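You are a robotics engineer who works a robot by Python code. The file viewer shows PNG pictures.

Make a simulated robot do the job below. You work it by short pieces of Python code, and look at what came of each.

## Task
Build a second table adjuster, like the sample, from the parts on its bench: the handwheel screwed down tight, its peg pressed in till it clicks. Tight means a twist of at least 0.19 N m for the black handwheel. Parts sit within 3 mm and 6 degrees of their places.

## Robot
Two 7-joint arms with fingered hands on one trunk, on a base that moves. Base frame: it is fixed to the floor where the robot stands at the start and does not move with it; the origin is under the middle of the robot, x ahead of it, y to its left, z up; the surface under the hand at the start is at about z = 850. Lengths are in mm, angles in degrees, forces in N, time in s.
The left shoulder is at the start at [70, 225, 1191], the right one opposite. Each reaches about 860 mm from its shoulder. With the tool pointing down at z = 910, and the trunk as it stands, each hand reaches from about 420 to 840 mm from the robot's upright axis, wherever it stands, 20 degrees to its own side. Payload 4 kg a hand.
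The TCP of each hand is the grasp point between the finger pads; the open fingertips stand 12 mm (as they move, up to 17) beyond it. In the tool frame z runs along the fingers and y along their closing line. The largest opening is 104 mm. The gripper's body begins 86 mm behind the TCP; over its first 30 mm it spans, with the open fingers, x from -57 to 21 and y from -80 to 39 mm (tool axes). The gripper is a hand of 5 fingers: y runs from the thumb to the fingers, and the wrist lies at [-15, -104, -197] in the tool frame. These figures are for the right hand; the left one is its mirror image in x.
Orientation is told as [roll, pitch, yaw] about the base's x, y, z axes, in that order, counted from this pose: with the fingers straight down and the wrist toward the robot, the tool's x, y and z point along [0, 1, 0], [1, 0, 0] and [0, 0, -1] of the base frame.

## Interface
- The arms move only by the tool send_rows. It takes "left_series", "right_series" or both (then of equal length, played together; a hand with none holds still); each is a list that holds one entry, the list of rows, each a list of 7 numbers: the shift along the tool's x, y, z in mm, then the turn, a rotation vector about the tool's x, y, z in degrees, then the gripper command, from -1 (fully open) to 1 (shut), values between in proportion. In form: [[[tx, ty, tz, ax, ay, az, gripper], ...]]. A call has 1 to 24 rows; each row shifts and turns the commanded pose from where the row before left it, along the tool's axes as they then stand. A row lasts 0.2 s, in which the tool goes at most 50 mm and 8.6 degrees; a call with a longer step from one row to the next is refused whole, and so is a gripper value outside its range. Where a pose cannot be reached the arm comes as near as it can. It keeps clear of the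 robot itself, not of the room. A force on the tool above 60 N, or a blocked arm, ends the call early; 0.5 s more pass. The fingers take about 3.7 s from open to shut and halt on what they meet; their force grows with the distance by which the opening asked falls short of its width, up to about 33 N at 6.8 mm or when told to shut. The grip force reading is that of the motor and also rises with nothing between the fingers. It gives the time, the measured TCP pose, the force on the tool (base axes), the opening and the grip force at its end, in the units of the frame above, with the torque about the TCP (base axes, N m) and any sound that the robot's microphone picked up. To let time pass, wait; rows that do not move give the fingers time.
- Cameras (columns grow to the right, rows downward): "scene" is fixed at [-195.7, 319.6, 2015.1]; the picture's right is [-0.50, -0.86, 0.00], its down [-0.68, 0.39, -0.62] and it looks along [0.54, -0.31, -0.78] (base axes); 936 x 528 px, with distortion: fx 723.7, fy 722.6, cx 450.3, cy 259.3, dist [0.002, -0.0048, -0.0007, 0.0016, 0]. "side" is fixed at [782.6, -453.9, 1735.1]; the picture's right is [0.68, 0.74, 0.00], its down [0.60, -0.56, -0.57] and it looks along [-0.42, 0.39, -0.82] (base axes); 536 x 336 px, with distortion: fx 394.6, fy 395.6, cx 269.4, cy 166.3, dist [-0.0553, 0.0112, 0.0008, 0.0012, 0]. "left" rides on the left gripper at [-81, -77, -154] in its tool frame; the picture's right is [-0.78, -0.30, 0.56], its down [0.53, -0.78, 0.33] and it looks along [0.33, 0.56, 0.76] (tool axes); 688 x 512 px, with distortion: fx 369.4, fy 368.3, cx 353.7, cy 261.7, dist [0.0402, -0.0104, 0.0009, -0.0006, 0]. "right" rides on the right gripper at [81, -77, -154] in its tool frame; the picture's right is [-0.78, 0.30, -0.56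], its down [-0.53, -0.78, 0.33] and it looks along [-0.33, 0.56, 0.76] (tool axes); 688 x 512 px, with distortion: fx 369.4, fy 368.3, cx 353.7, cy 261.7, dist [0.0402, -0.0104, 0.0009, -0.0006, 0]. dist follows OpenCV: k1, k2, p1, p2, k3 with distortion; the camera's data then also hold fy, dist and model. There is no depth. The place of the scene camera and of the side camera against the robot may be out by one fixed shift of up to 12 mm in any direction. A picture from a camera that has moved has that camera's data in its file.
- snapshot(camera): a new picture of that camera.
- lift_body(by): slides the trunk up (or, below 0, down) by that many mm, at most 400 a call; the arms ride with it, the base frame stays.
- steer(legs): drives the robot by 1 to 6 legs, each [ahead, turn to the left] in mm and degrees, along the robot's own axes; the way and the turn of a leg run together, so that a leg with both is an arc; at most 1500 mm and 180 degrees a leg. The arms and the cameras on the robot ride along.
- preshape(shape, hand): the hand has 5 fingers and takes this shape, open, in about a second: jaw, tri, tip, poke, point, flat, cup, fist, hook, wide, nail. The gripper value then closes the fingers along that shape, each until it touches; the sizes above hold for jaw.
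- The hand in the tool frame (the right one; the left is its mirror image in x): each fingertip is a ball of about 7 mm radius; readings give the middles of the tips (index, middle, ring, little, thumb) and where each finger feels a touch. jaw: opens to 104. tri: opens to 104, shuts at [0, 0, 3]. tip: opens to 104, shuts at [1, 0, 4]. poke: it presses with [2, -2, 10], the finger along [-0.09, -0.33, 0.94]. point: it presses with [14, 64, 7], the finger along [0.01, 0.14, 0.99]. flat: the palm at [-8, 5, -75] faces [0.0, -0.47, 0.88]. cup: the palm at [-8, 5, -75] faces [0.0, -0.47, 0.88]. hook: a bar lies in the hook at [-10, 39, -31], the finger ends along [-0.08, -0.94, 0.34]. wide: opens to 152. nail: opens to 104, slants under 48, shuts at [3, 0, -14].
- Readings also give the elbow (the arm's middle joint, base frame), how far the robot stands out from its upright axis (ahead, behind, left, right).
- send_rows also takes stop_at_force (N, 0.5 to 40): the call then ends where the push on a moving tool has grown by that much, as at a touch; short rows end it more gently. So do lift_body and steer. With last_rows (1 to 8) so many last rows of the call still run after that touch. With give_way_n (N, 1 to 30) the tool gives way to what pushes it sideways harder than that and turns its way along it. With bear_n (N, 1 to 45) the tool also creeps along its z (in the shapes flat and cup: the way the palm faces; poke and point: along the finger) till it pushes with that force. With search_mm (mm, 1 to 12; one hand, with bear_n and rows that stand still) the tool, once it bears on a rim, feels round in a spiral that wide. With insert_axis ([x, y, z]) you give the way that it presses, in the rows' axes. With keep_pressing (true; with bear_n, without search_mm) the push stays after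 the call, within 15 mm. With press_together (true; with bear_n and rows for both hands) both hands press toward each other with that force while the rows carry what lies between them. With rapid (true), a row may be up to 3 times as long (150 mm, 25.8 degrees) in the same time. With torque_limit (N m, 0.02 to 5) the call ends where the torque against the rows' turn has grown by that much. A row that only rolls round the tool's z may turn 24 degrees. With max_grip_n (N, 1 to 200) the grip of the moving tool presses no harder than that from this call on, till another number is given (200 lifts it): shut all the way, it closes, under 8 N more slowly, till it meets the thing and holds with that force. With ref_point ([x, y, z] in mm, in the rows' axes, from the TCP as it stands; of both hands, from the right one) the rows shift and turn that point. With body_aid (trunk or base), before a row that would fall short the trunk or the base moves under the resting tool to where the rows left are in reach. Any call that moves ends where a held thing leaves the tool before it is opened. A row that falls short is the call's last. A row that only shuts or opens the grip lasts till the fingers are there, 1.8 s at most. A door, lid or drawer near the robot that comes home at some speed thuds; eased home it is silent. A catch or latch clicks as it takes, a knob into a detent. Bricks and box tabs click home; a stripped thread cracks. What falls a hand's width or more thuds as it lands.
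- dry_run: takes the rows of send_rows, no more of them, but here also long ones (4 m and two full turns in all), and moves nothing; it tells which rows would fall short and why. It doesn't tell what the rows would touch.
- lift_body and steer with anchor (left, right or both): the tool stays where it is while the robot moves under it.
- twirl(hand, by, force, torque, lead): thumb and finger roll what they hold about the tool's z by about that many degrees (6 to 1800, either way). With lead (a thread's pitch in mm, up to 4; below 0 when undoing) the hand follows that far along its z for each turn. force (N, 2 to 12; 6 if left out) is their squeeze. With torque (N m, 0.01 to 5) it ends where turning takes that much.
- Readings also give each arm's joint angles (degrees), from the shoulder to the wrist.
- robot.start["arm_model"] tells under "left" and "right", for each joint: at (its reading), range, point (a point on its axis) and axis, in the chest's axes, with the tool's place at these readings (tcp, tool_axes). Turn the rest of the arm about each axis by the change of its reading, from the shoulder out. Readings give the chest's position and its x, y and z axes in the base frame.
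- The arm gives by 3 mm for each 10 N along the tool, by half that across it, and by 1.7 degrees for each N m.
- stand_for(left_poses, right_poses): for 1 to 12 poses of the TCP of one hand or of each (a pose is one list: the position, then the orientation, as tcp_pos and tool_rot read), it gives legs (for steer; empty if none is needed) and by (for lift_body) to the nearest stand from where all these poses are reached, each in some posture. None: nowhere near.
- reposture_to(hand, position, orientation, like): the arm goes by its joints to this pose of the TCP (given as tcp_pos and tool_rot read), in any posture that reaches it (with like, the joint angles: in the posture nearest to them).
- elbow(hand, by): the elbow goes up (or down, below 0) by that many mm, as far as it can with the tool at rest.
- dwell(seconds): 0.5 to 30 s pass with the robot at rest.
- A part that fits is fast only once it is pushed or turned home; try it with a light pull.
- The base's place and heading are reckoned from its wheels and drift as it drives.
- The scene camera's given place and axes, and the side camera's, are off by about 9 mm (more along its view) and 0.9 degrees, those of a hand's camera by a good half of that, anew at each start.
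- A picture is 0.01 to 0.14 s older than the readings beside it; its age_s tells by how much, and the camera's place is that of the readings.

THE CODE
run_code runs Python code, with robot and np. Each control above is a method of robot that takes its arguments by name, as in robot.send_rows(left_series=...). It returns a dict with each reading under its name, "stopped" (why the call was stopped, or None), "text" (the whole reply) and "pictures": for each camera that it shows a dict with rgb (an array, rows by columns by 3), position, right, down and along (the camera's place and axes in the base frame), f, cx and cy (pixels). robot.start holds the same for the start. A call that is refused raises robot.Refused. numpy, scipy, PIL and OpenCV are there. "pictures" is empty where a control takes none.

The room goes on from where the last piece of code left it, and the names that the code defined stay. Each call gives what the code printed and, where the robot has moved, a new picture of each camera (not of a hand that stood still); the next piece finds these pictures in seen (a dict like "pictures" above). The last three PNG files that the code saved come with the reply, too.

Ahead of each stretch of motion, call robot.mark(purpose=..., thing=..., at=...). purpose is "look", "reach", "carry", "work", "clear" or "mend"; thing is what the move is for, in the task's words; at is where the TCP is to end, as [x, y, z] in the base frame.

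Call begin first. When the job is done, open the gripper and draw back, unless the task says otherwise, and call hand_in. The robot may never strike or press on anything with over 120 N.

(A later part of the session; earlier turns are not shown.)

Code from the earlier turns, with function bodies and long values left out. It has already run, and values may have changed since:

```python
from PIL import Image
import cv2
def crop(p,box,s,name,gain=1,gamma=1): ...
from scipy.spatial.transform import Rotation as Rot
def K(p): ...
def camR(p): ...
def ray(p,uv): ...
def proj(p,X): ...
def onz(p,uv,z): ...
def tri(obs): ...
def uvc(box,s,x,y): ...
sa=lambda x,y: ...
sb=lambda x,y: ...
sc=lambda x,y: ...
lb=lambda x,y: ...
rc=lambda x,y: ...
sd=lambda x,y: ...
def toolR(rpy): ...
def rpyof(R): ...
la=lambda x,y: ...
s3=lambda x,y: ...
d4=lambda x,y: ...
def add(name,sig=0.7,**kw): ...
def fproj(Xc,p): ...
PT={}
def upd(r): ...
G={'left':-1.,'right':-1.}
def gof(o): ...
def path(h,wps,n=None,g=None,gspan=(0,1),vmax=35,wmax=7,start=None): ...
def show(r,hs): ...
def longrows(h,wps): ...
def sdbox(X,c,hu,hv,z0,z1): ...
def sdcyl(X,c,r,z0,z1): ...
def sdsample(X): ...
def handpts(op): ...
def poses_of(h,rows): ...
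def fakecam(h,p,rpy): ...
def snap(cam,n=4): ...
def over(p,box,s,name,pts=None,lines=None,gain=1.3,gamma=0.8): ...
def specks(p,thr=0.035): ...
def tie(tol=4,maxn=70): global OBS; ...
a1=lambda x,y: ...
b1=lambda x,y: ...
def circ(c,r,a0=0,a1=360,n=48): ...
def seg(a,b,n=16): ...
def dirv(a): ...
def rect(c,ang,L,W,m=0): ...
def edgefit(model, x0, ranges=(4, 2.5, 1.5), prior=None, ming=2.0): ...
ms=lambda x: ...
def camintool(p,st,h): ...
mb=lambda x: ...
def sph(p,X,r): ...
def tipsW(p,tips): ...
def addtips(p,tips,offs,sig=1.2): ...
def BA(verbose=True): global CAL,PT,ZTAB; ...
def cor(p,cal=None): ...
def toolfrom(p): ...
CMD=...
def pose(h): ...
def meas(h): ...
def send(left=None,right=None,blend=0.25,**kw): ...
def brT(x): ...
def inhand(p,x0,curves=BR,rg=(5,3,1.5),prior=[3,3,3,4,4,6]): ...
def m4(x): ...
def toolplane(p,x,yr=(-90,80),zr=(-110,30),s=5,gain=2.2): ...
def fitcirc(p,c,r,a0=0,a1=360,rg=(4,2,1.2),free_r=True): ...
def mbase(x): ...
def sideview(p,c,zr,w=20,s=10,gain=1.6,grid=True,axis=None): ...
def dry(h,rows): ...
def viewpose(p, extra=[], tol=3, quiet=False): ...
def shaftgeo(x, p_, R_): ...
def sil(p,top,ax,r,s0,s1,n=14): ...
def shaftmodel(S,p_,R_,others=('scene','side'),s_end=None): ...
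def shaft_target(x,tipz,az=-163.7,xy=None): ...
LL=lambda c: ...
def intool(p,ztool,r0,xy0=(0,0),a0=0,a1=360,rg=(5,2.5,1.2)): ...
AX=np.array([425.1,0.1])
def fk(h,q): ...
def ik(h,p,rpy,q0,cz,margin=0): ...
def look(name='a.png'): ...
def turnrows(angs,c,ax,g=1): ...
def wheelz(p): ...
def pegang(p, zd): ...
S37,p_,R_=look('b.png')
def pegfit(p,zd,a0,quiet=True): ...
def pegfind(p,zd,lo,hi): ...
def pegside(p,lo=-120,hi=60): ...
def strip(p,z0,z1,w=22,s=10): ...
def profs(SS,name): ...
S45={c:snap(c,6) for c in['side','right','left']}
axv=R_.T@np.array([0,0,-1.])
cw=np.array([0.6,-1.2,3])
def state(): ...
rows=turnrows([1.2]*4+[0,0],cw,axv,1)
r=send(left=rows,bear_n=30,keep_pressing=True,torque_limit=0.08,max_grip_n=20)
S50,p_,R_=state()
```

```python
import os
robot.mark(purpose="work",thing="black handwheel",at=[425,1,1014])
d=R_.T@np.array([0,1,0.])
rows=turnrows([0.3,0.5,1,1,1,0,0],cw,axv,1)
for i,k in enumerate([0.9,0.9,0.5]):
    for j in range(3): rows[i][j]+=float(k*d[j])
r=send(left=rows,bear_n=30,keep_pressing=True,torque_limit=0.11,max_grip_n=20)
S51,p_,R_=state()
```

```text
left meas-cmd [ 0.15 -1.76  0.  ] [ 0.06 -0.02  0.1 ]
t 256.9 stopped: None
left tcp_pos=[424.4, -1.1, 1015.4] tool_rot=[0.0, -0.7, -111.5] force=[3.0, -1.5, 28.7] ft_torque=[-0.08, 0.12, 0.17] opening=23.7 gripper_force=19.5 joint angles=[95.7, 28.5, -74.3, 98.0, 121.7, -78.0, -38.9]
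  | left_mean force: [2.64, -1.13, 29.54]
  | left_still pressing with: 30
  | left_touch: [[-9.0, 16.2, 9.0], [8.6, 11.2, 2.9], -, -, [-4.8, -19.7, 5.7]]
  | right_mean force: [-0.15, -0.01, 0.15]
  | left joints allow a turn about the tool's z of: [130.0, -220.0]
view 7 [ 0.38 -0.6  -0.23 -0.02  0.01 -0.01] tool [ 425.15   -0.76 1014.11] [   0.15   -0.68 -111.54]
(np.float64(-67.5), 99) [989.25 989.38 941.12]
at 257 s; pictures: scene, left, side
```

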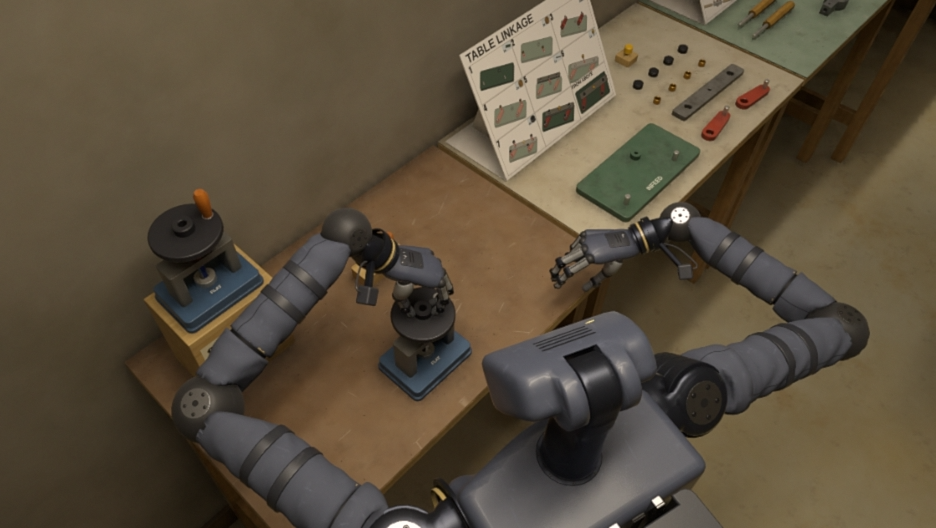

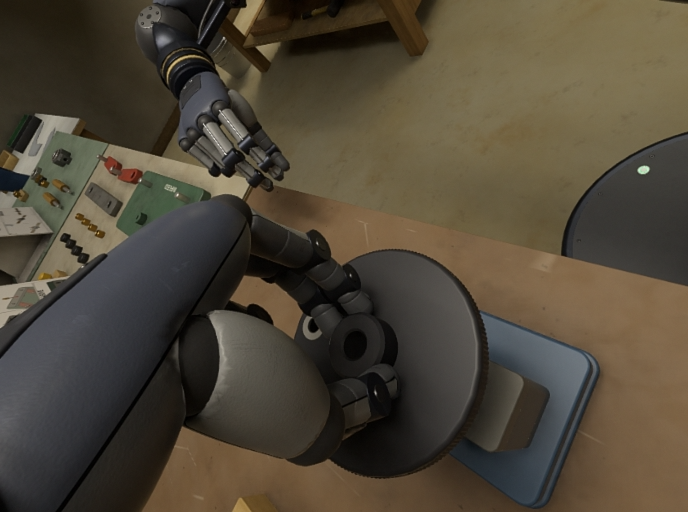

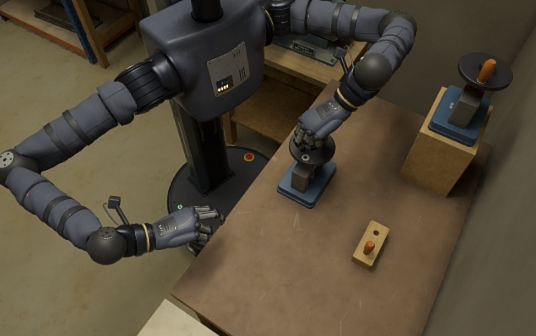

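```python
robot.mark(purpose="work",thing="black handwheel",at=[425,2,1014])
d=R_.T@np.array([0.1,1,0.])
rows=turnrows([0.2,0.3,0.4,0.6,1.2,1.5,1.0],cw,axv,1)
for i,k in enumerate([1.1,1.1,1.0,0.6]):
    for j in range(3): rows[i][j]+=float(k*d[j])
r=send(left=rows,bear_n=33,keep_pressing=True,torque_limit=0.14,max_grip_n=20)
S52,p_,R_=state()
for S in (S50,S51,S52):
    print(pegfind(S['left'],1002,-90,-50))
```

```text
left meas-cmd [-0.72 -2.59 -0.7 ] [ 0.14 -0.53 -0.3 ]
t 258.8 stopped: None
left tcp_pos=[424.0, 0.2, 1014.7] tool_rot=[0.2, -1.2, -117.0] force=[1.8, -6.1, 34.0] ft_torque=[-0.19, 0.35, 0.17] opening=24.1 gripper_force=19.7 joint angles=[94.6, 27.5, -73.1, 96.0, 123.5, -81.1, -44.6]
  | left_still pressing with: 33
  | left_touch: [[-9.3, 17.0, 9.0], [7.5, 12.0, 3.0], -, -, [-4.2, -19.0, 4.7]]
  | left joints allow a turn about the tool's z of: [130.0, -230.0]
view 6 [0.23 0.14 0.79 0.06 0.06 0.05] tool [ 424.69    0.99 1013.97] [   0.26   -1.08 -117.03]
(np.float64(-74.0), 92) [989.38 990.   941.5 ]
fit [442.67 -37.94   4.62] mad 0.05 n 38
(array([ 442.67,  -37.94, 1002.  ]), np.float64(-65.20596577333185), np.float64(41.90753490514104))
fit [440.81 -38.54   4.55] mad 0.09 n 40
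(array([ 440.81,  -38.54, 1002.  ]), np.float64(-67.88089852232957), np.float64(41.71168271812956))
fit [436.34 -39.4    4.45] mad 0.12 n 42
(array([ 436.34,  -39.4 , 1002.  ]), np.float64(-74.11626489676297), np.float64(41.06811734206037))
at 259 s; pictures: scene, left, side
```

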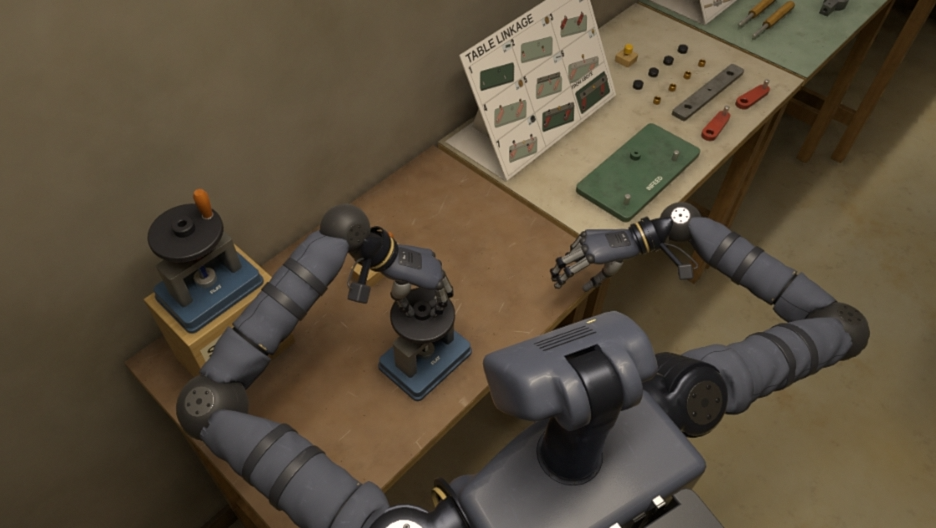

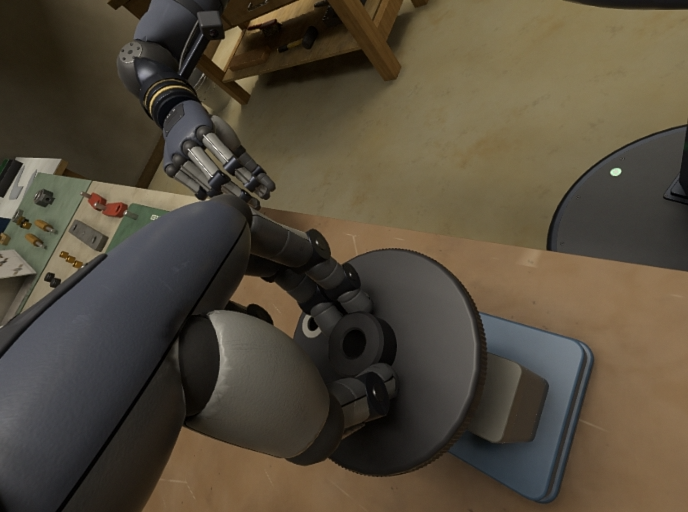

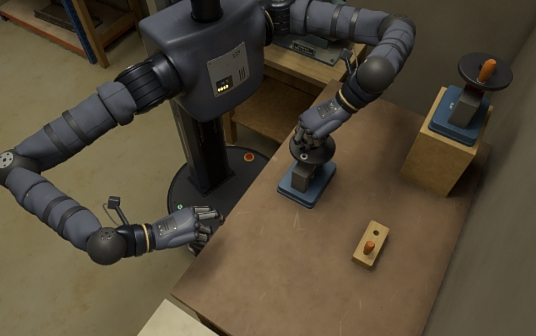

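```python
import re
names=sorted([k for k in globals() if re.fullmatch(r'S\d+',k)],key=lambda s:int(s[1:]))
print(names)
for k in names:
    S=globals()[k]
    if int(k[1:])<30 or not isinstance(S,dict): continue
    out=[k,list(S.keys())]
    if 'left' in S:
        pp,RR=viewpose(S['left'],quiet=True); out+=[pp,rpyof(RR)]
    if 'side' in S: out.append(pegside(S['side'],-120,60))
    if 'right' in S: out.append(wheelz(S['right']))
    print(*out)
print({k:v for k,v in PT.items() if not k.startswith('T_a')})
print(len(os.listdir('pics')), sorted(os.listdir('pics'))[-10:])
```

```text
['S0', 'S1', 'S2', 'S3', 'S4', 'S5', 'S6', 'S7', 'S8', 'S9', 'S10', 'S11', 'S12', 'S13', 'S14', 'S15', 'S16', 'S17', 'S18', 'S19', 'S20', 'S21', 'S22', 'S23', 'S24', 'S25', 'S26', 'S27', 'S28', 'S29', 'S30', 'S31', 'S32', 'S33', 'S34', 'S35', 'S36', 'S37', 'S38', 'S39', 'S40', 'S41', 'S42', 'S43', 'S44', 'S45', 'S46', 'S47', 'S48', 'S50', 'S51', 'S52']
S30 ['left', 'right', 'scene', 'side'] [ 555.32 -152.94  900.69] [  0.03  -0.38 -20.13] (np.float64(-120.0), 96) [1004.    990.75  942.12]
S31 ['left'] [ 552.94 -155.11  876.64] [ -0.27   0.08 -19.68]
S32 ['left'] [ 553.35 -154.49  891.52] [ -0.35   0.1  -19.66]
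S33 ['left', 'right', 'side', 'scene'] [ 426.5    -0.79 1033.73] [ 0.03 -0.37 49.72] (np.float64(8.0), 57) [988.75 990.62 941.75]
S34 ['left', 'right'] [ 427.13   -0.14 1024.56] [ 0.38  0.73 49.71] [1000.62 1000.75  941.75]
S35 ['left', 'right'] [ 423.52   -0.98 1024.32] [  0.37   0.81 -46.23] [ 999.88 1000.25  941.62]
S36 ['left', 'right'] [ 422.44   -0.95 1023.73] [  0.38   0.7  -46.28] [999.62 999.62 941.5 ]
S37 ['left', 'right'] [ 425.8     0.95 1023.43] [ -0.02   0.1  -46.25] [999.5  999.88 941.5 ]
S38 ['left', 'right'] [ 425.88    0.7  1024.43] [  0.02   0.04 -46.25] [998.5  998.88 941.5 ]
S39 ['left', 'right'] [ 425.84    0.46 1019.22] [  0.01   0.07 -46.25] [991.75 992.   941.38]
S40 ['left', 'right'] [ 425.83    0.6  1016.18] [  0.01   0.07 -46.1 ] [989.75 989.88 948.25]
S41 ['left', 'right'] [ 429.08    1.54 1015.77] [  0.18  -0.26 -85.42] [989.88 990.   941.38]
S42 ['left', 'right', 'scene', 'side'] [ 429.65    0.96 1016.19] [  0.26  -0.19 -99.26] (np.float64(-58.0), 117) [989.88 990.25 941.5 ]
S43 ['left', 'right', 'side'] [ 428.99    0.52 1015.84] [  0.01  -0.26 -72.17] (np.float64(-59.0), 126) [989.88 990.25 941.38]
S44 ['left', 'right', 'side'] [ 430.12    3.96 1016.36] [  0.37  -0.07 -59.9 ] (np.float64(-26.75), 89) [989.25 989.5  941.  ]
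S45 ['side', 'right', 'left'] [ 423.5     0.47 1017.18] [  0.21   0.05 -60.16] (np.float64(-103.5), 78) [989.25 989.12 947.  ]
S46 ['side', 'right', 'left'] [ 424.61   -1.12 1015.69] [ -0.33  -0.06 -57.61] (np.float64(-107.0), 76) [989.25 989.25 947.  ]
S47 ['side', 'right', 'left'] [ 424.54   -1.98 1014.36] [ -0.1   -0.19 -75.35] (np.float64(-120.0), 76) [989.5  989.5  941.38]
S48 ['side', 'right', 'left'] [ 425.13   -1.39 1014.05] [  -0.13   -0.68 -102.75] (np.float64(-60.0), 99) [989.38 989.38 941.25]
S50 ['side', 'right', 'left'] [ 424.95   -1.59 1014.11] [  -0.05   -0.61 -107.78] (np.float64(-64.25), 101) [989.25 989.25 941.12]
S51 ['side', 'right', 'left'] [ 425.15   -0.76 1014.11] [   0.15   -0.68 -111.54] (np.float64(-67.5), 99) [989.25 989.38 941.12]
S52 ['side', 'right', 'left'] [ 424.69    0.99 1013.97] [   0.26   -1.08 -117.03] (np.float64(-74.0), 92) [989.38 990.   941.5 ]
{'Lindex': array([ 663.16,  144.95, 1106.17]), 'Lthumb': array([ 546.26,  150.73, 1106.82]), 'Rindex': array([ 477.12, -361.73, 1153.98]), 'Rthumb': array([ 359.82, -368.14, 1154.45]), 'T_c1': array([699.37, 484.15, 848.53]), 'T_s1': array([571.37,  97.39, 848.53]), 'T_s2': array([ 737.13, -145.31,  848.54]), 'T_s3': array([ 576.72, -293.09,  848.52]), 'bh2': array([425.14,   0.19, 948.41]), 'blk1': array([668.41,  33.04, 877.9 ]), 'blk2': array([624.44,  20.18, 877.92]), 'blk3': array([654.69, -83.53, 877.95]), 'blk4': array([698.14, -71.29, 877.98]), 'boss': array([425.43,   0.29, 888.2 ]), 'brhole': array([528.18, 199.21, 920.79]), 'cone': array([754.66,  11.34, 869.74]), 'dowL': array([412.32,  45.99, 884.51]), 'dowR': array([438.91, -46.42, 884.53]), 'hub': array([ 553.48, -153.08,  878.1 ]), 'peg': array([669.88, -54.27, 927.42]), 'peghole': array([ 556.51, -194.03,  864.96]), 'pl_top1':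 array([ 707.87,  230.36, 1037.86]), 'pl_top2': array([ 582.32,  193.85, 1037.84]), 'pl_top3': array([ 659.5 ,  397.84, 1037.85]), 'red': array([ 468.75, -354.93,  860.87]), 'ring21': array([ 432.73,  -24.44, 1027.53]), 'sh2': array([424.5 ,  -0.16, 997.22]), 'shaft': array([653.59,   1.05, 987.28]), 'speg': array([ 632.96,  256.04, 1241.42])}
1636 ['741_left.json', '741_left.png', '742_left.json', '742_left.png', '742_right.json', '742_right.png', '742_scene.json', '742_scene.png', '742_side.json', '742_side.png']
at 259 s; pictures: none, as the robot has not moved
```

```python
ims=[];ims2=[]
for k in ['S33','S37','S38','S39','S40','S41','S42','S43','S44','S46','S47','S48','S50','S52']:
    S=globals()[k]
    a=sideview(S['right'],PT['sh2'],(875,940),11,6,gain=2.5,grid=False).copy(); cv2.putText(a,k,(2,14),0,.5,(255,255,0)); ims.append(a)
    try:
        pf=pegfind(S['left'],1002+wheelz(S['right'])[:2].mean()-989.5,-180,180)
        pp,RR=viewpose(S['left'],quiet=True)
        print(k,round(pf[1],1),round(pf[2],1),'yaw',rpyof(RR)[2].round(1))
    except Exception as e: print(k,e)
    b=crop(S['left'],(280,240,500,480),1.2,'tmp.png',2,.8).copy() if False else cv2.resize(np.clip(S['left']['f32'][240:480,280:500]*2,0,255).astype(np.uint8),(264,288)); cv2.putText(b,k,(2,14),0,.5,(255,255,0)); ims2.append(b)
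top=np.hstack(ims); 
Image.fromarray(np.vstack([top,np.hstack(ims2[:7]),np.hstack(ims2[7:])])).save('b.png')
```

```text
fit [467.06  -0.07   5.14] mad 0.03 n 51
S33 -0.2 42.0 yaw 49.7
fit [411.09 -38.75   4.59] mad 0.09 n 51
S37 -109.8 41.3 yaw -46.3
fit [461.25  19.76   4.59] mad 0.11 n 44
S38 28.5 41.1 yaw -46.3
fit [465.46  -8.78   4.56] mad 0.02 n 51
S39 -12.4 41.3 yaw -46.3
fit [464.74 -13.18   4.56] mad 0.09 n 51
S40 -18.5 41.8 yaw -46.1
fit [453.52 -30.36   4.52] mad 0.08 n 50
S41 -47.0 41.7 yaw -85.4
fit [446.99 -35.15   4.56] mad 0.03 n 49
S42 -58.2 41.5 yaw -99.3
fit [444.34 -35.93   4.55] mad 0.29 n 34
S43 -61.9 40.8 yaw -72.2
fit [463.22 -17.84   3.44] mad 0.16 n 30
S44 -25.2 42.1 yaw -59.9
fit [463.31 -18.19   4.53] mad 0.22 n 37
S46 -25.6 42.4 yaw -57.6
fit [457.26 -27.61   4.78] mad 0.15 n 36
S47 -40.7 42.4 yaw -75.4
fit [445.82 -36.4    4.46] mad 0.09 n 41
S48 -60.4 42.0 yaw -102.7
fit [444.38 -37.06   2.87] mad 0.26 n 38
S50 -62.6 41.9 yaw -107.8
fit [436.5  -39.21   4.27] mad 0.2 n 45
S52 -73.8 40.9 yaw -117.0
at 259 s; pictures: b.png
```

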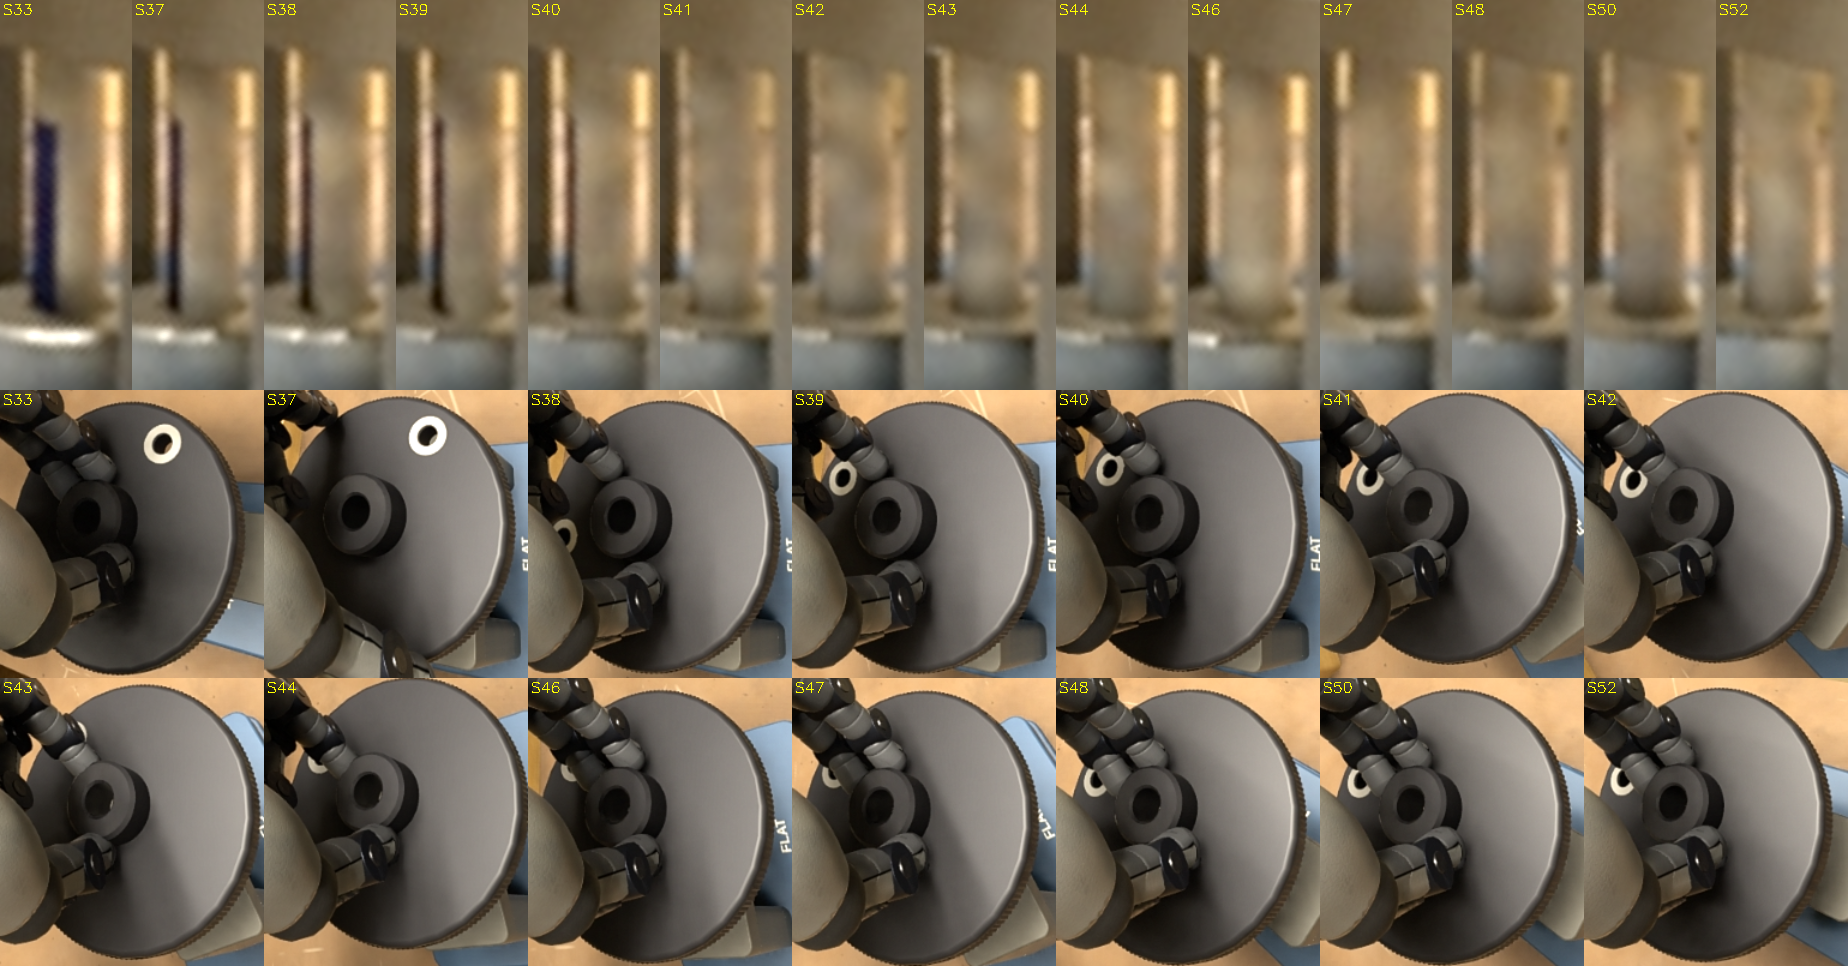

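```python
S52['right']=snap('right',12)
profs([(k,globals()[k]) for k in ['S40','S41','S42','S46','S47','S48','S52']],'b.png')
```

```text
at 259 s; pictures: b.png
```

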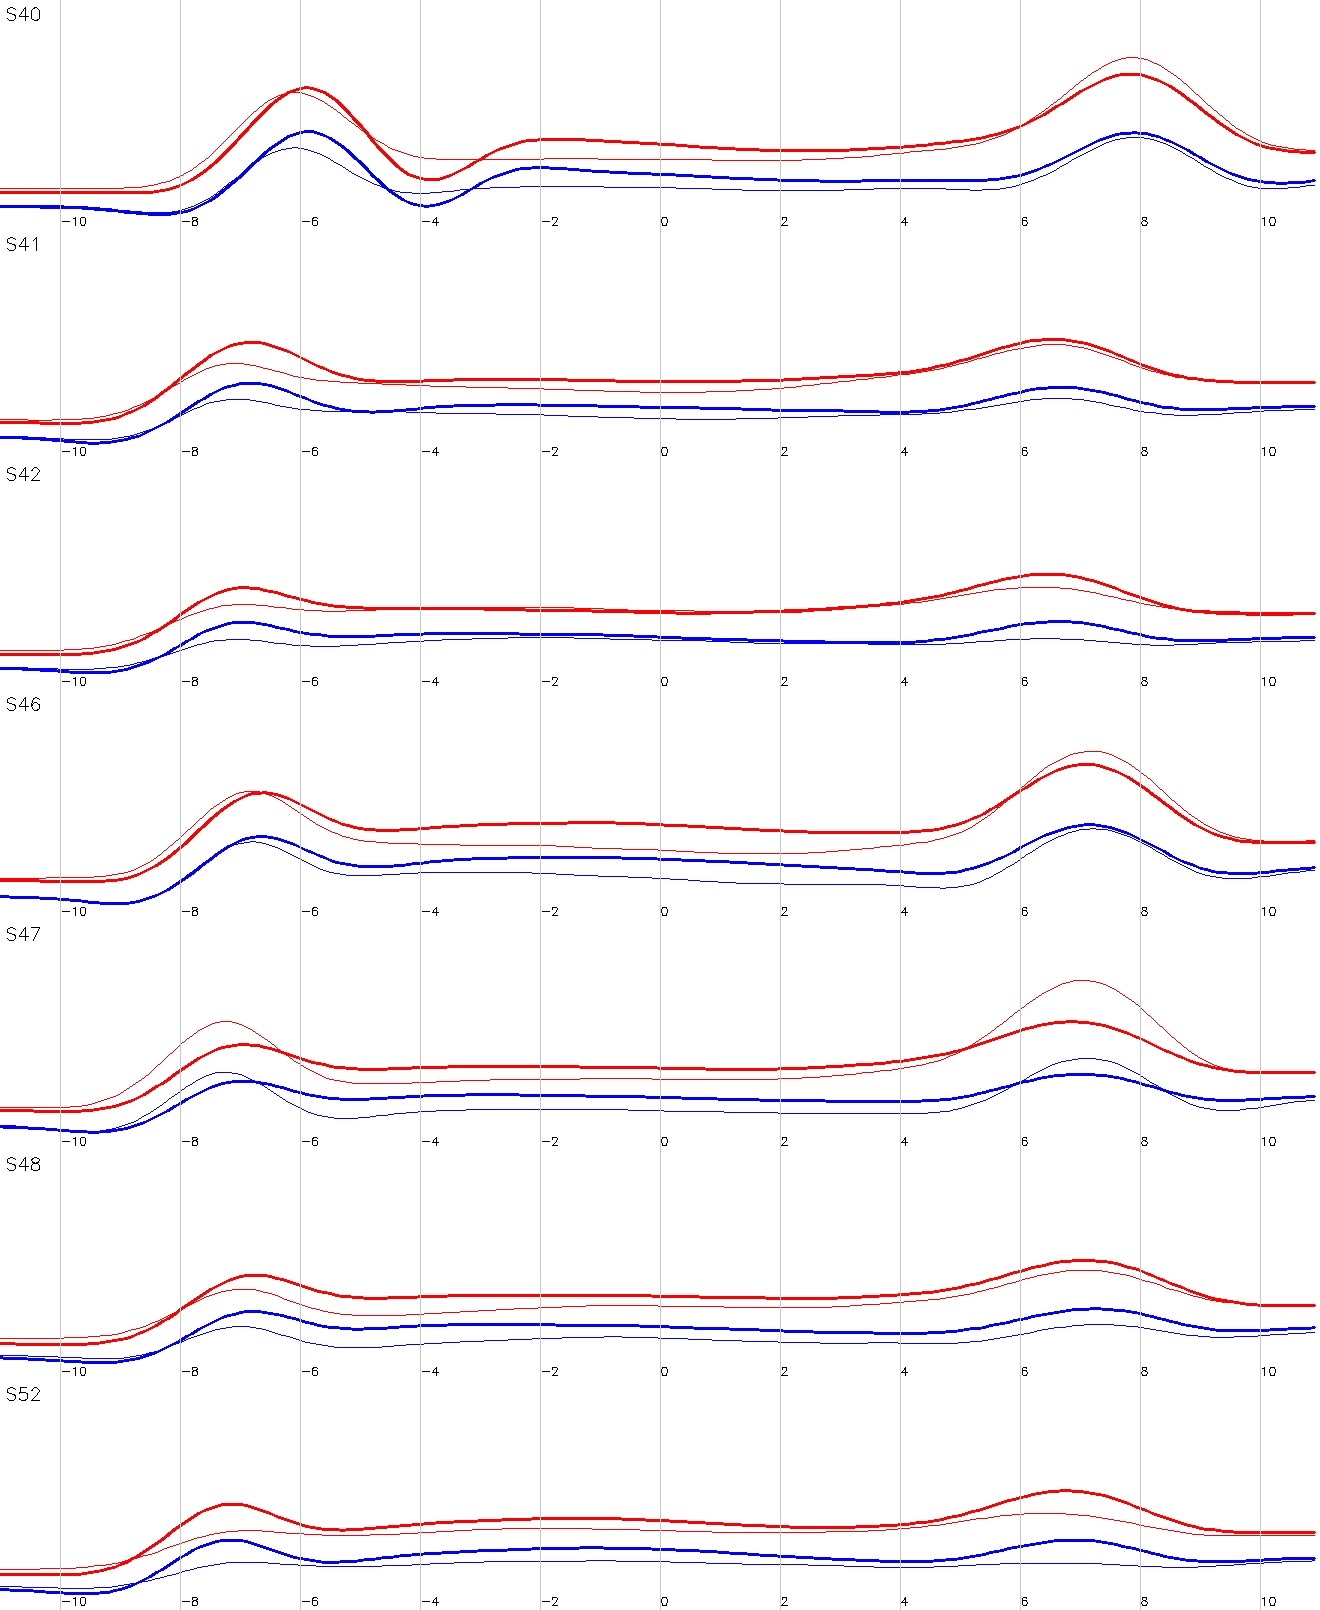

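```python
robot.mark(purpose="mend",thing="spindle under the black handwheel",at=[425,-1,1016])
d=R_.T@np.array([0.0,-4.8,13.0])
w=np.array([.08,.14,.18,.2,.18,.14,.08,0,0])
rows=turnrows(list(-7*w),cw,axv,1)
for i,k in enumerate(w):
    for j in range(3): rows[i][j]+=float(k*d[j])
r=send(left=rows,max_grip_n=30)
S53,p_,R_=state()
```

```text
left meas-cmd [  0.41   3.6  -12.71] [-0.06  1.06 -0.9 ]
t 260.8 stopped: None
left tcp_pos=[424.8, -1.1, 1015.0] tool_rot=[0.0, -0.2, -110.9] force=[-4.1, 0.7, 9.5] ft_torque=[-0.06, 0.11, -0.04] opening=19.2 gripper_force=29.3 joint angles=[95.4, 28.5, -73.5, 98.6, 120.6, -78.4, -37.4]
  | left_mean force: [-4.01, 1.05, 10.25]
  | left_touch: [[-7.5, 12.9, 6.7], [9.2, 12.7, 3.3], -, -, [-1.6, -18.2, 2.7]]
  | right_mean force: [0.26, -0.02, 0.07]
  | left joints allow a turn about the tool's z of: [130.0, -220.0]
view 9 [-0.07  0.12  0.07 -0.01  0.09  0.03] tool [ 424.26   -0.12 1014.35] [   0.17   -0.13 -110.78]
(np.float64(-75.0), 98) [990.38 990.25 942.38]
at 261 s; pictures: scene, left, side
```

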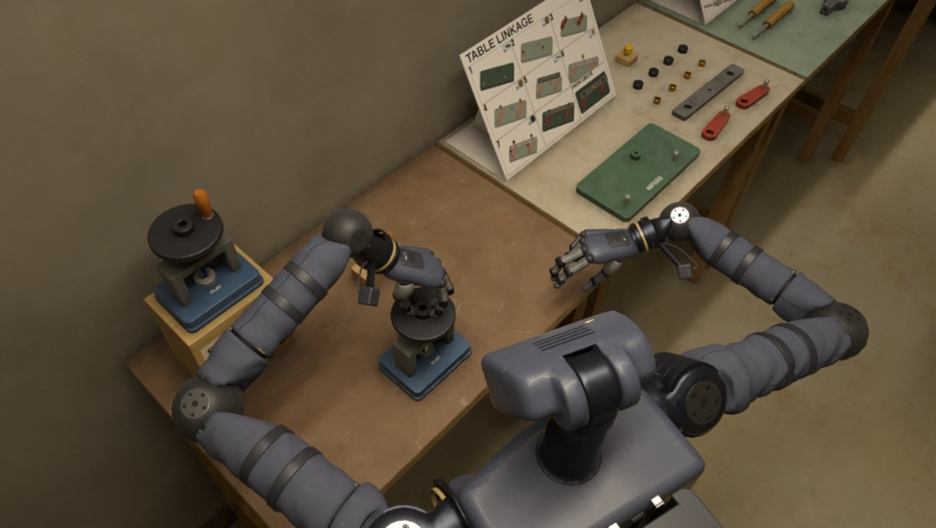

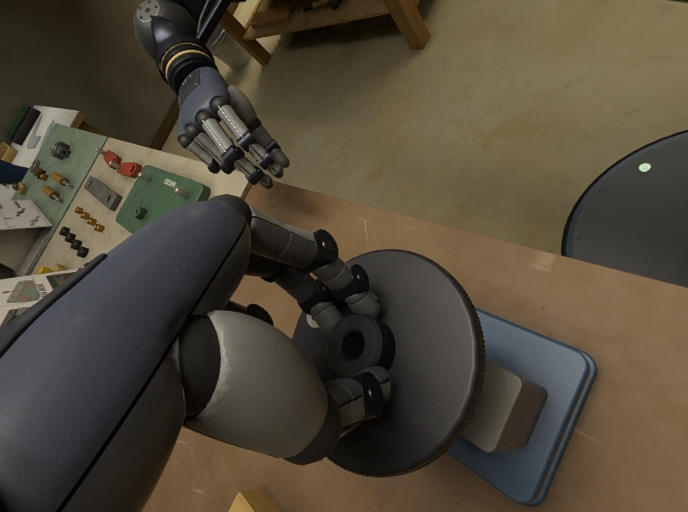

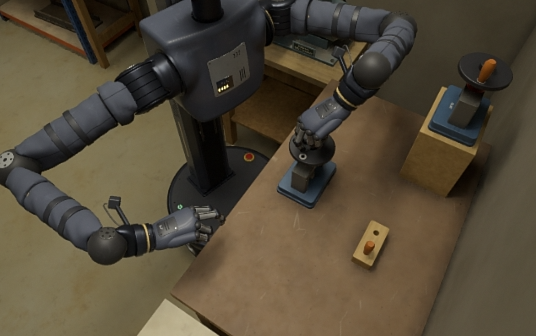

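```python
robot.mark(purpose="mend",thing="spindle under the black handwheel",at=[425,-1,1020])
def helix(dbase,ang,n,still=2,g=1,c=None,ease=True):
    u=np.linspace(0,1,n+1); e=0.45*u+0.55*(3*u**2-2*u**3) if ease else u
    w=np.r_[np.diff(e),np.zeros(still)]; ax=R_.T@np.array([0,0,-1.])
    c=R_.T@(np.r_[AX,p_[2]]-p_) if c is None else np.array(c,float)
    rows=turnrows(list(ang*w),c,ax,g); Rc=R_.copy()
    for i,k in enumerate(w):
        dd=Rc.T@np.array(dbase,float)
        for j in range(3): rows[i][j]+=float(k*dd[j])
        Rc=Rc@Rot.from_rotvec(np.radians(rows[i][3:6])).as_matrix()
    return rows
r=send(left=helix([-2,0.3,14],-4,7),max_grip_n=30)
S54,p_,R_=state()
```

```text
left meas-cmd [ -0.46   1.75 -11.91] [-0.5   0.39 -0.3 ]
t 263.0 stopped: None
left tcp_pos=[422.4, 0.9, 1017.1] tool_rot=[-0.5, 0.2, -107.2] force=[-7.3, -0.9, -12.7] ft_torque=[-0.05, 0.06, -0.14] opening=19.1 gripper_force=30.0 joint angles=[96.1, 29.4, -73.6, 100.2, 119.7, -77.2, -33.0]
  | left_mean force: [-7.11, 1.01, -12.9]
  | left_touch: [[-5.6, 13.0, 4.1], [9.9, 13.3, 3.5], -, -, [-0.8, -14.7, 2.5]]
  | right_mean force: [0.23, 0.42, 0.11]
  | left joints allow a turn about the tool's z of: [130.0, -220.0]
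view 8 [-0.47  0.41  0.   -0.02  0.02  0.06] tool [ 422.43    1.4  1016.45] [  -0.44    0.19 -107.32]
(np.float64(-75.0), 105) [989.38 989.   940.88]
at 263 s; pictures: scene, left, side
```

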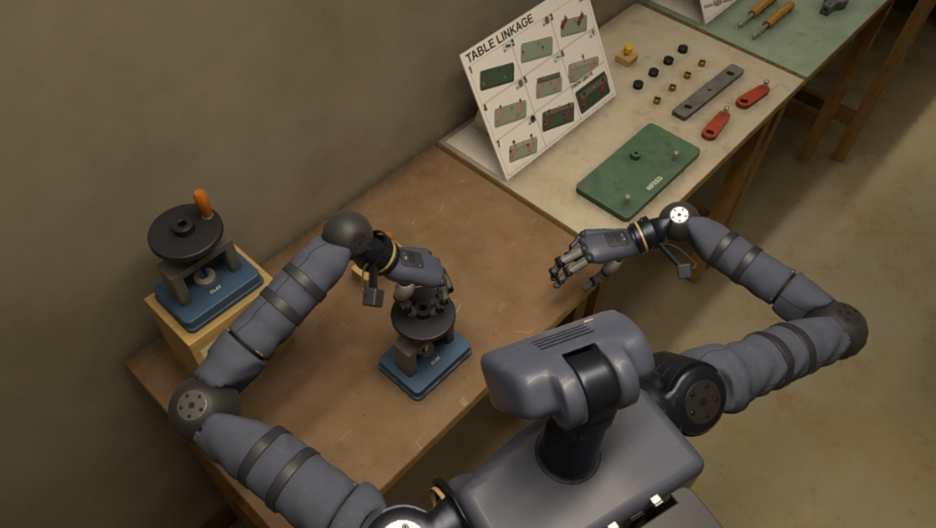

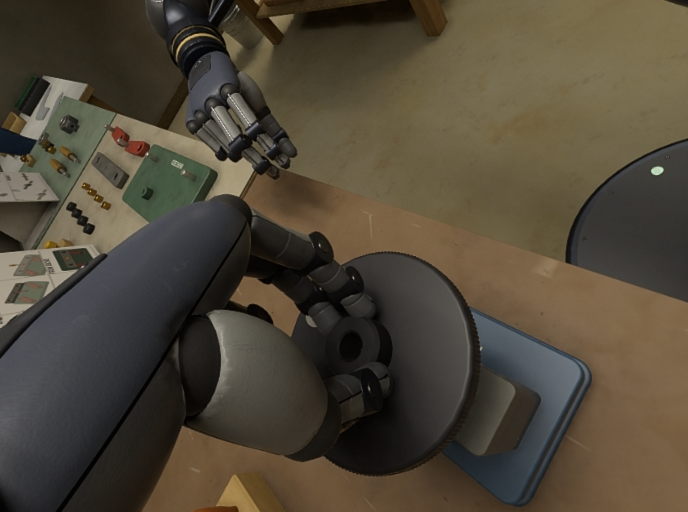

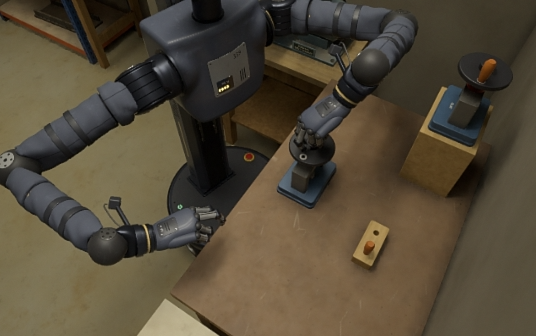

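```python
robot.mark(purpose="mend",thing="spindle under the black handwheel",at=[423,0,1023])
def helix2(steps,g=1,c=None):
    ax=R_.T@np.array([0,0,-1.]); c=R_.T@(np.r_[AX,p_[2]]-p_) if c is None else np.array(c,float)
    rows=turnrows([s[3] for s in steps],c,ax,g); Rc=R_.copy()
    for i,s in enumerate(steps):
        dd=Rc.T@np.array(s[:3],float)
        for j in range(3): rows[i][j]+=float(dd[j])
        Rc=Rc@Rot.from_rotvec(np.radians(rows[i][3:6])).as_matrix()
    return rows
steps=[(-.3,0,1.2,0),(-.3,0,1.6,0),(-.3,0,1.6,-.3),(0,0,1.2,-.7),(0,0,.8,-1.2),(0,0,.5,-1.6),(0,0,.4,-2),(0,0,.4,-2),(0,0,.4,-2),(0,0,.3,-1.5),(0,0,0,0),(0,0,0,0)]
r=send(left=helix2(steps),max_grip_n=30)
S55,p_,R_=state(); print(pegside(S55['side'],-90,30))
```

```text
left meas-cmd [ 0.49 -0.94  5.1 ] [ 0.1  -0.11 -7.2 ]
t 264.5 stopped: stopped in row 6 (left hand): the held thing left the tool; the commanded pose is now the measured one
left tcp_pos=[421.8, -0.6, 1030.6] tool_rot=[-0.4, 0.1, -103.1] force=[0.0, 0.3, 1.6] ft_torque=[0.0, -0.01, -0.01] opening=5.0 gripper_force=0.0 joint angles=[98.9, 30.2, -74.8, 101.0, 119.8, -75.3, -28.8]
  | left joints allow a turn about the tool's z of: [130.0, -220.0]
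  | stopped in row 6 (left hand): the held thing left the tool; the commanded pose is now the measured one
view 12 [ 0.47  0.23 -0.39 -0.05  0.02  0.04] tool [ 422.75    0.51 1029.36] [  -0.3     0.28 -103.06]
(np.float64(-75.0), 123) [989.5  989.38 941.  ]
(np.float64(-76.0), 126)
at 264 s; pictures: scene, left, side
```

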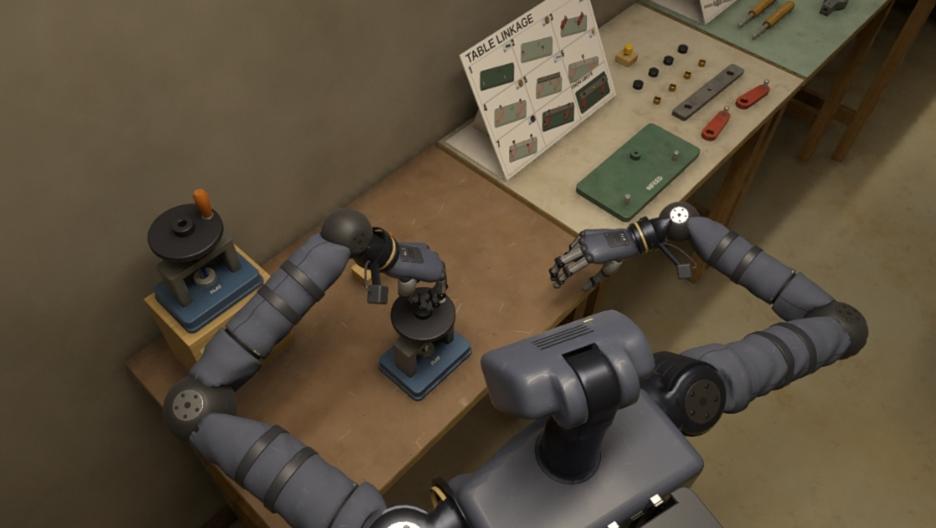

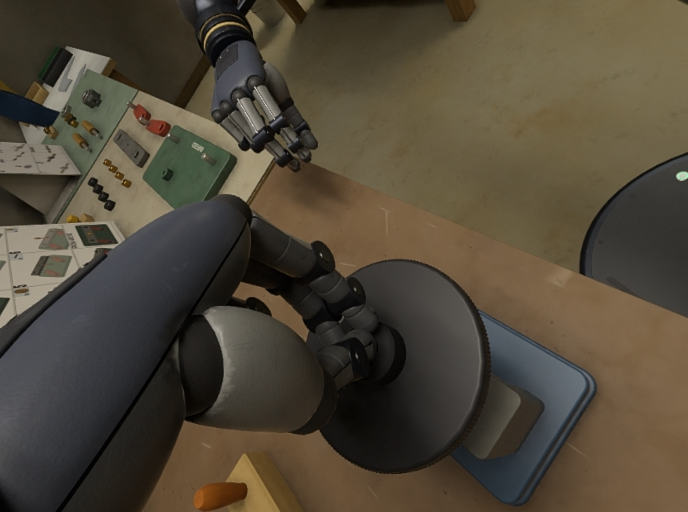

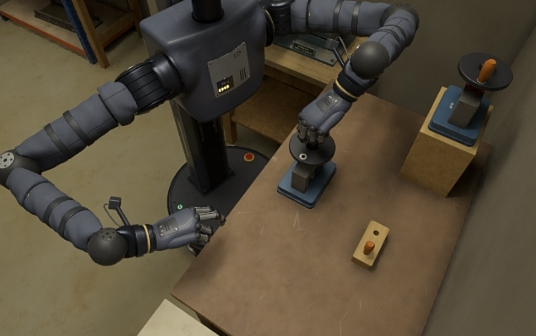

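```python
robot.mark(purpose="mend",thing="black handwheel, by its rim",at=[418,2,1034])
CMD['left']=(p_,rpyof(R_))
yaw=-103
tx=toolR([0,0,yaw])[:,0]
tgt=np.r_[AX,1034]-7*tx
print(tgt)
rows=path('left',[[*tgt,0,0,yaw]],n=4,g=0.5)
r=send(left=rows,blend=0)
r=upd(robot.preshape(shape='wide',hand='left')); G['left']=-1; print(r['text'])
S56={c:snap(c,4) for c in['side','right','left']}; p_,R_=viewpose(S56['left'])
Image.fromarray(sideview(S56['right'],PT['sh2'],(930,1160),130,4,gain=2)).save('b.png')
```

```text
[ 418.28    1.67 1034.  ]
left meas-cmd [ 0.42 -1.77  1.8 ] [ 0.1 -0.2 -0.1]
t 265.8 stopped: None
left tcp_pos=[418.7, -0.1, 1035.8] tool_rot=[0.1, -0.2, -103.1] force=[-0.4, 1.0, -0.4] ft_torque=[-0.01, -0.02, 0.02] opening=26.5 gripper_force=0.1 joint angles=[99.3, 30.7, -74.3, 102.1, 119.9, -75.1, -28.0]
  | left joints allow a turn about the tool's z of: [130.0, -220.0]
clock: 266.8
left_tcp_pos: [418.9, -0.2, 1035.6]
left_tool_rot: [0.1, -0.1, -103.1]
left_force: [0.3, 0.0, -0.1]
left_ft_torque: [0.01, 0.02, -0.01]
left_opening: 148.6
left_gripper_force: 0.1
left_shape: wide
left_fingertips: [[-5.6, 81.6, -12.6], [10.7, 78.9, -9.8], [29.0, 76.2, -13.5], [46.5, 70.5, -30.5], [1.5, -82.9, -13.3]]
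left_joint angles: [99.3, 30.6, -74.3, 102.1, 119.9, -75.1, -28.1]
left_elbow: [358.2, 376.0, 1131.4]
right_tcp_pos: [393.5, -300.0, 921.5]
right_tool_rot: [-0.3, -32.0, 72.3]
right_force: [-0.6, -0.5, -0.1]
right_ft_torque: [0.01, 0.02, -0.03]
right_opening: 59.4
right_gripper_force: 0.0
right_shape: tri
right_fingertips: [[8.8, 37.5, 3.8], [-8.2, 36.6, 4.5], [-25.2, -6.9, -55.1], [-35.0, -8.9, -61.6], [0.4, -37.8, 2.9]]
right_joint angles: [-43.0, 77.8, 41.6, 113.5, 145.6, -59.9, -75.4]
right_elbow: [42.0, -552.0, 1026.1]
trunk travel left (down, up): [-574.0, 366.0]
robot x, y, heading: [-0.4, 3.3, -0.1]
stands out: [507.0, 270.0, 446.0, 616.0]
chest position: [0.8, 0.5, 1078.5]
chest axes: [[1.0, 0.0, -0.0001], [0.0, 1.0, 0.0002], [0.0001, -0.0002, 1.0]]
view 16 [ 0.2  -0.36 -0.2  -0.01 -0.    0.05] tool [ 418.47    1.09 1033.36] [   0.16    0.02 -103.09]
at 267 s; pictures: scene, left, side, b.png
```

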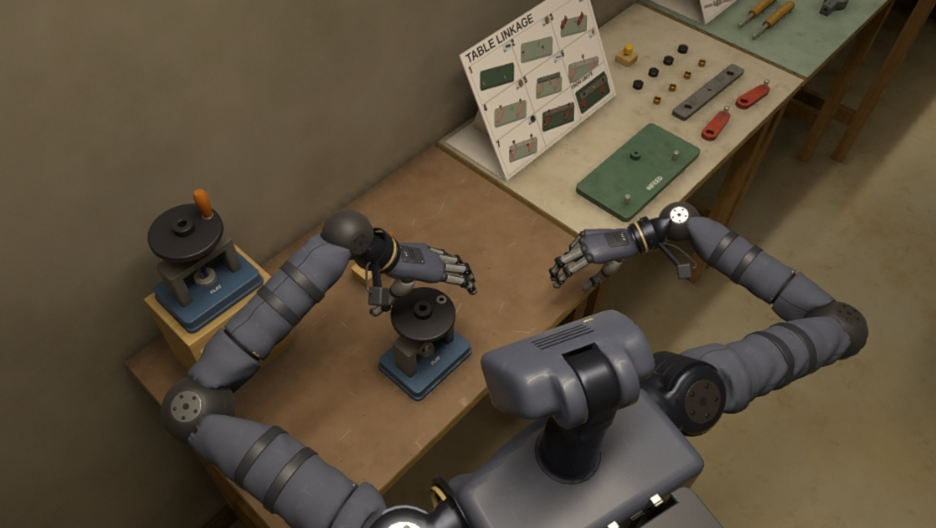

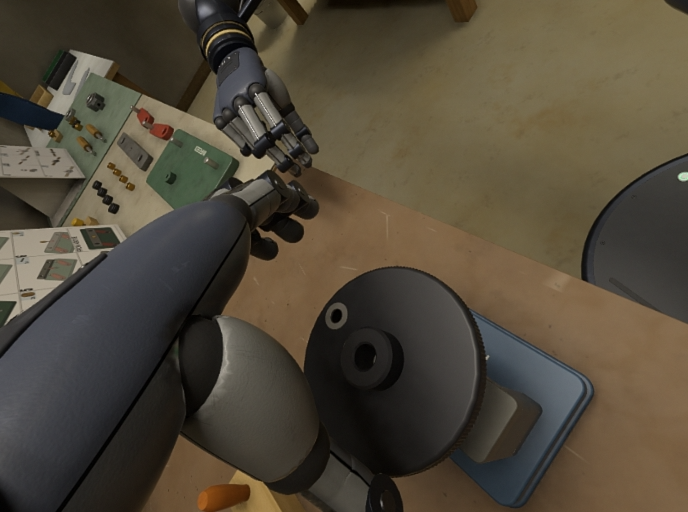

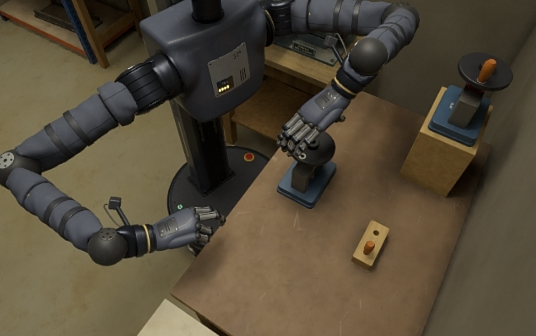

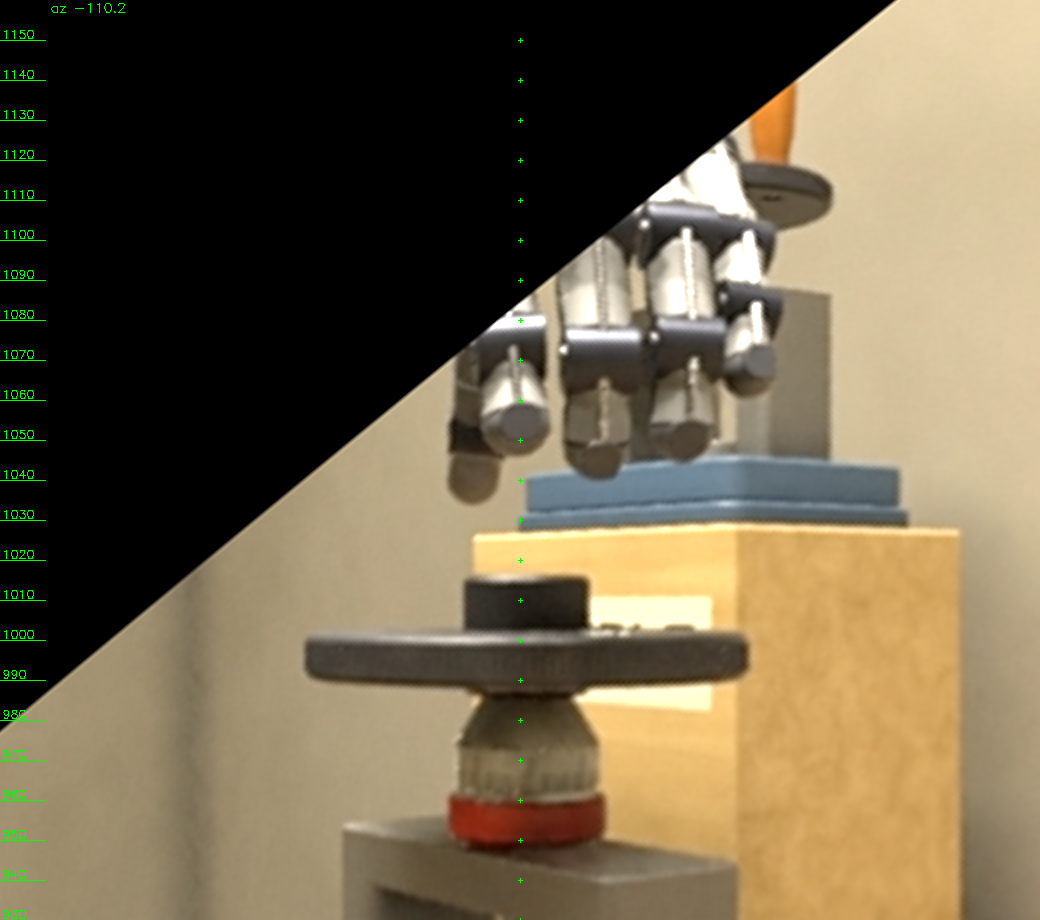

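```python
Image.fromarray(np.hstack([sideview(S['right'],PT['sh2'],(970,1130),100,4,gain=2) for S in (S37,S45)])).save('b.png')
Image.fromarray(np.hstack([crop(snap('scene',4),(340,220,490,350),7,'c.png',2,.8),crop(S56['left'],(230,382,430,512),7,'c.png',2.2,.8)[:, :1000]])).save('c.png')
print(S37['left']['st']['left_fingertips'],S45['left']['st']['left_fingertips'])
```

```text
[[-0.9, 55.0, 3.5], [8.8, -3.1, -43.4], [23.8, -7.1, -55.8], [36.1, -8.5, -61.7], [-0.6, -59.0, 2.4]] [[-7.8, 55.0, 4.1], [10.0, 50.1, 3.9], [25.3, -6.8, -56.7], [36.0, -8.0, -62.7], [0.6, -57.9, 1.7]]
at 267 s; pictures: b.png
```

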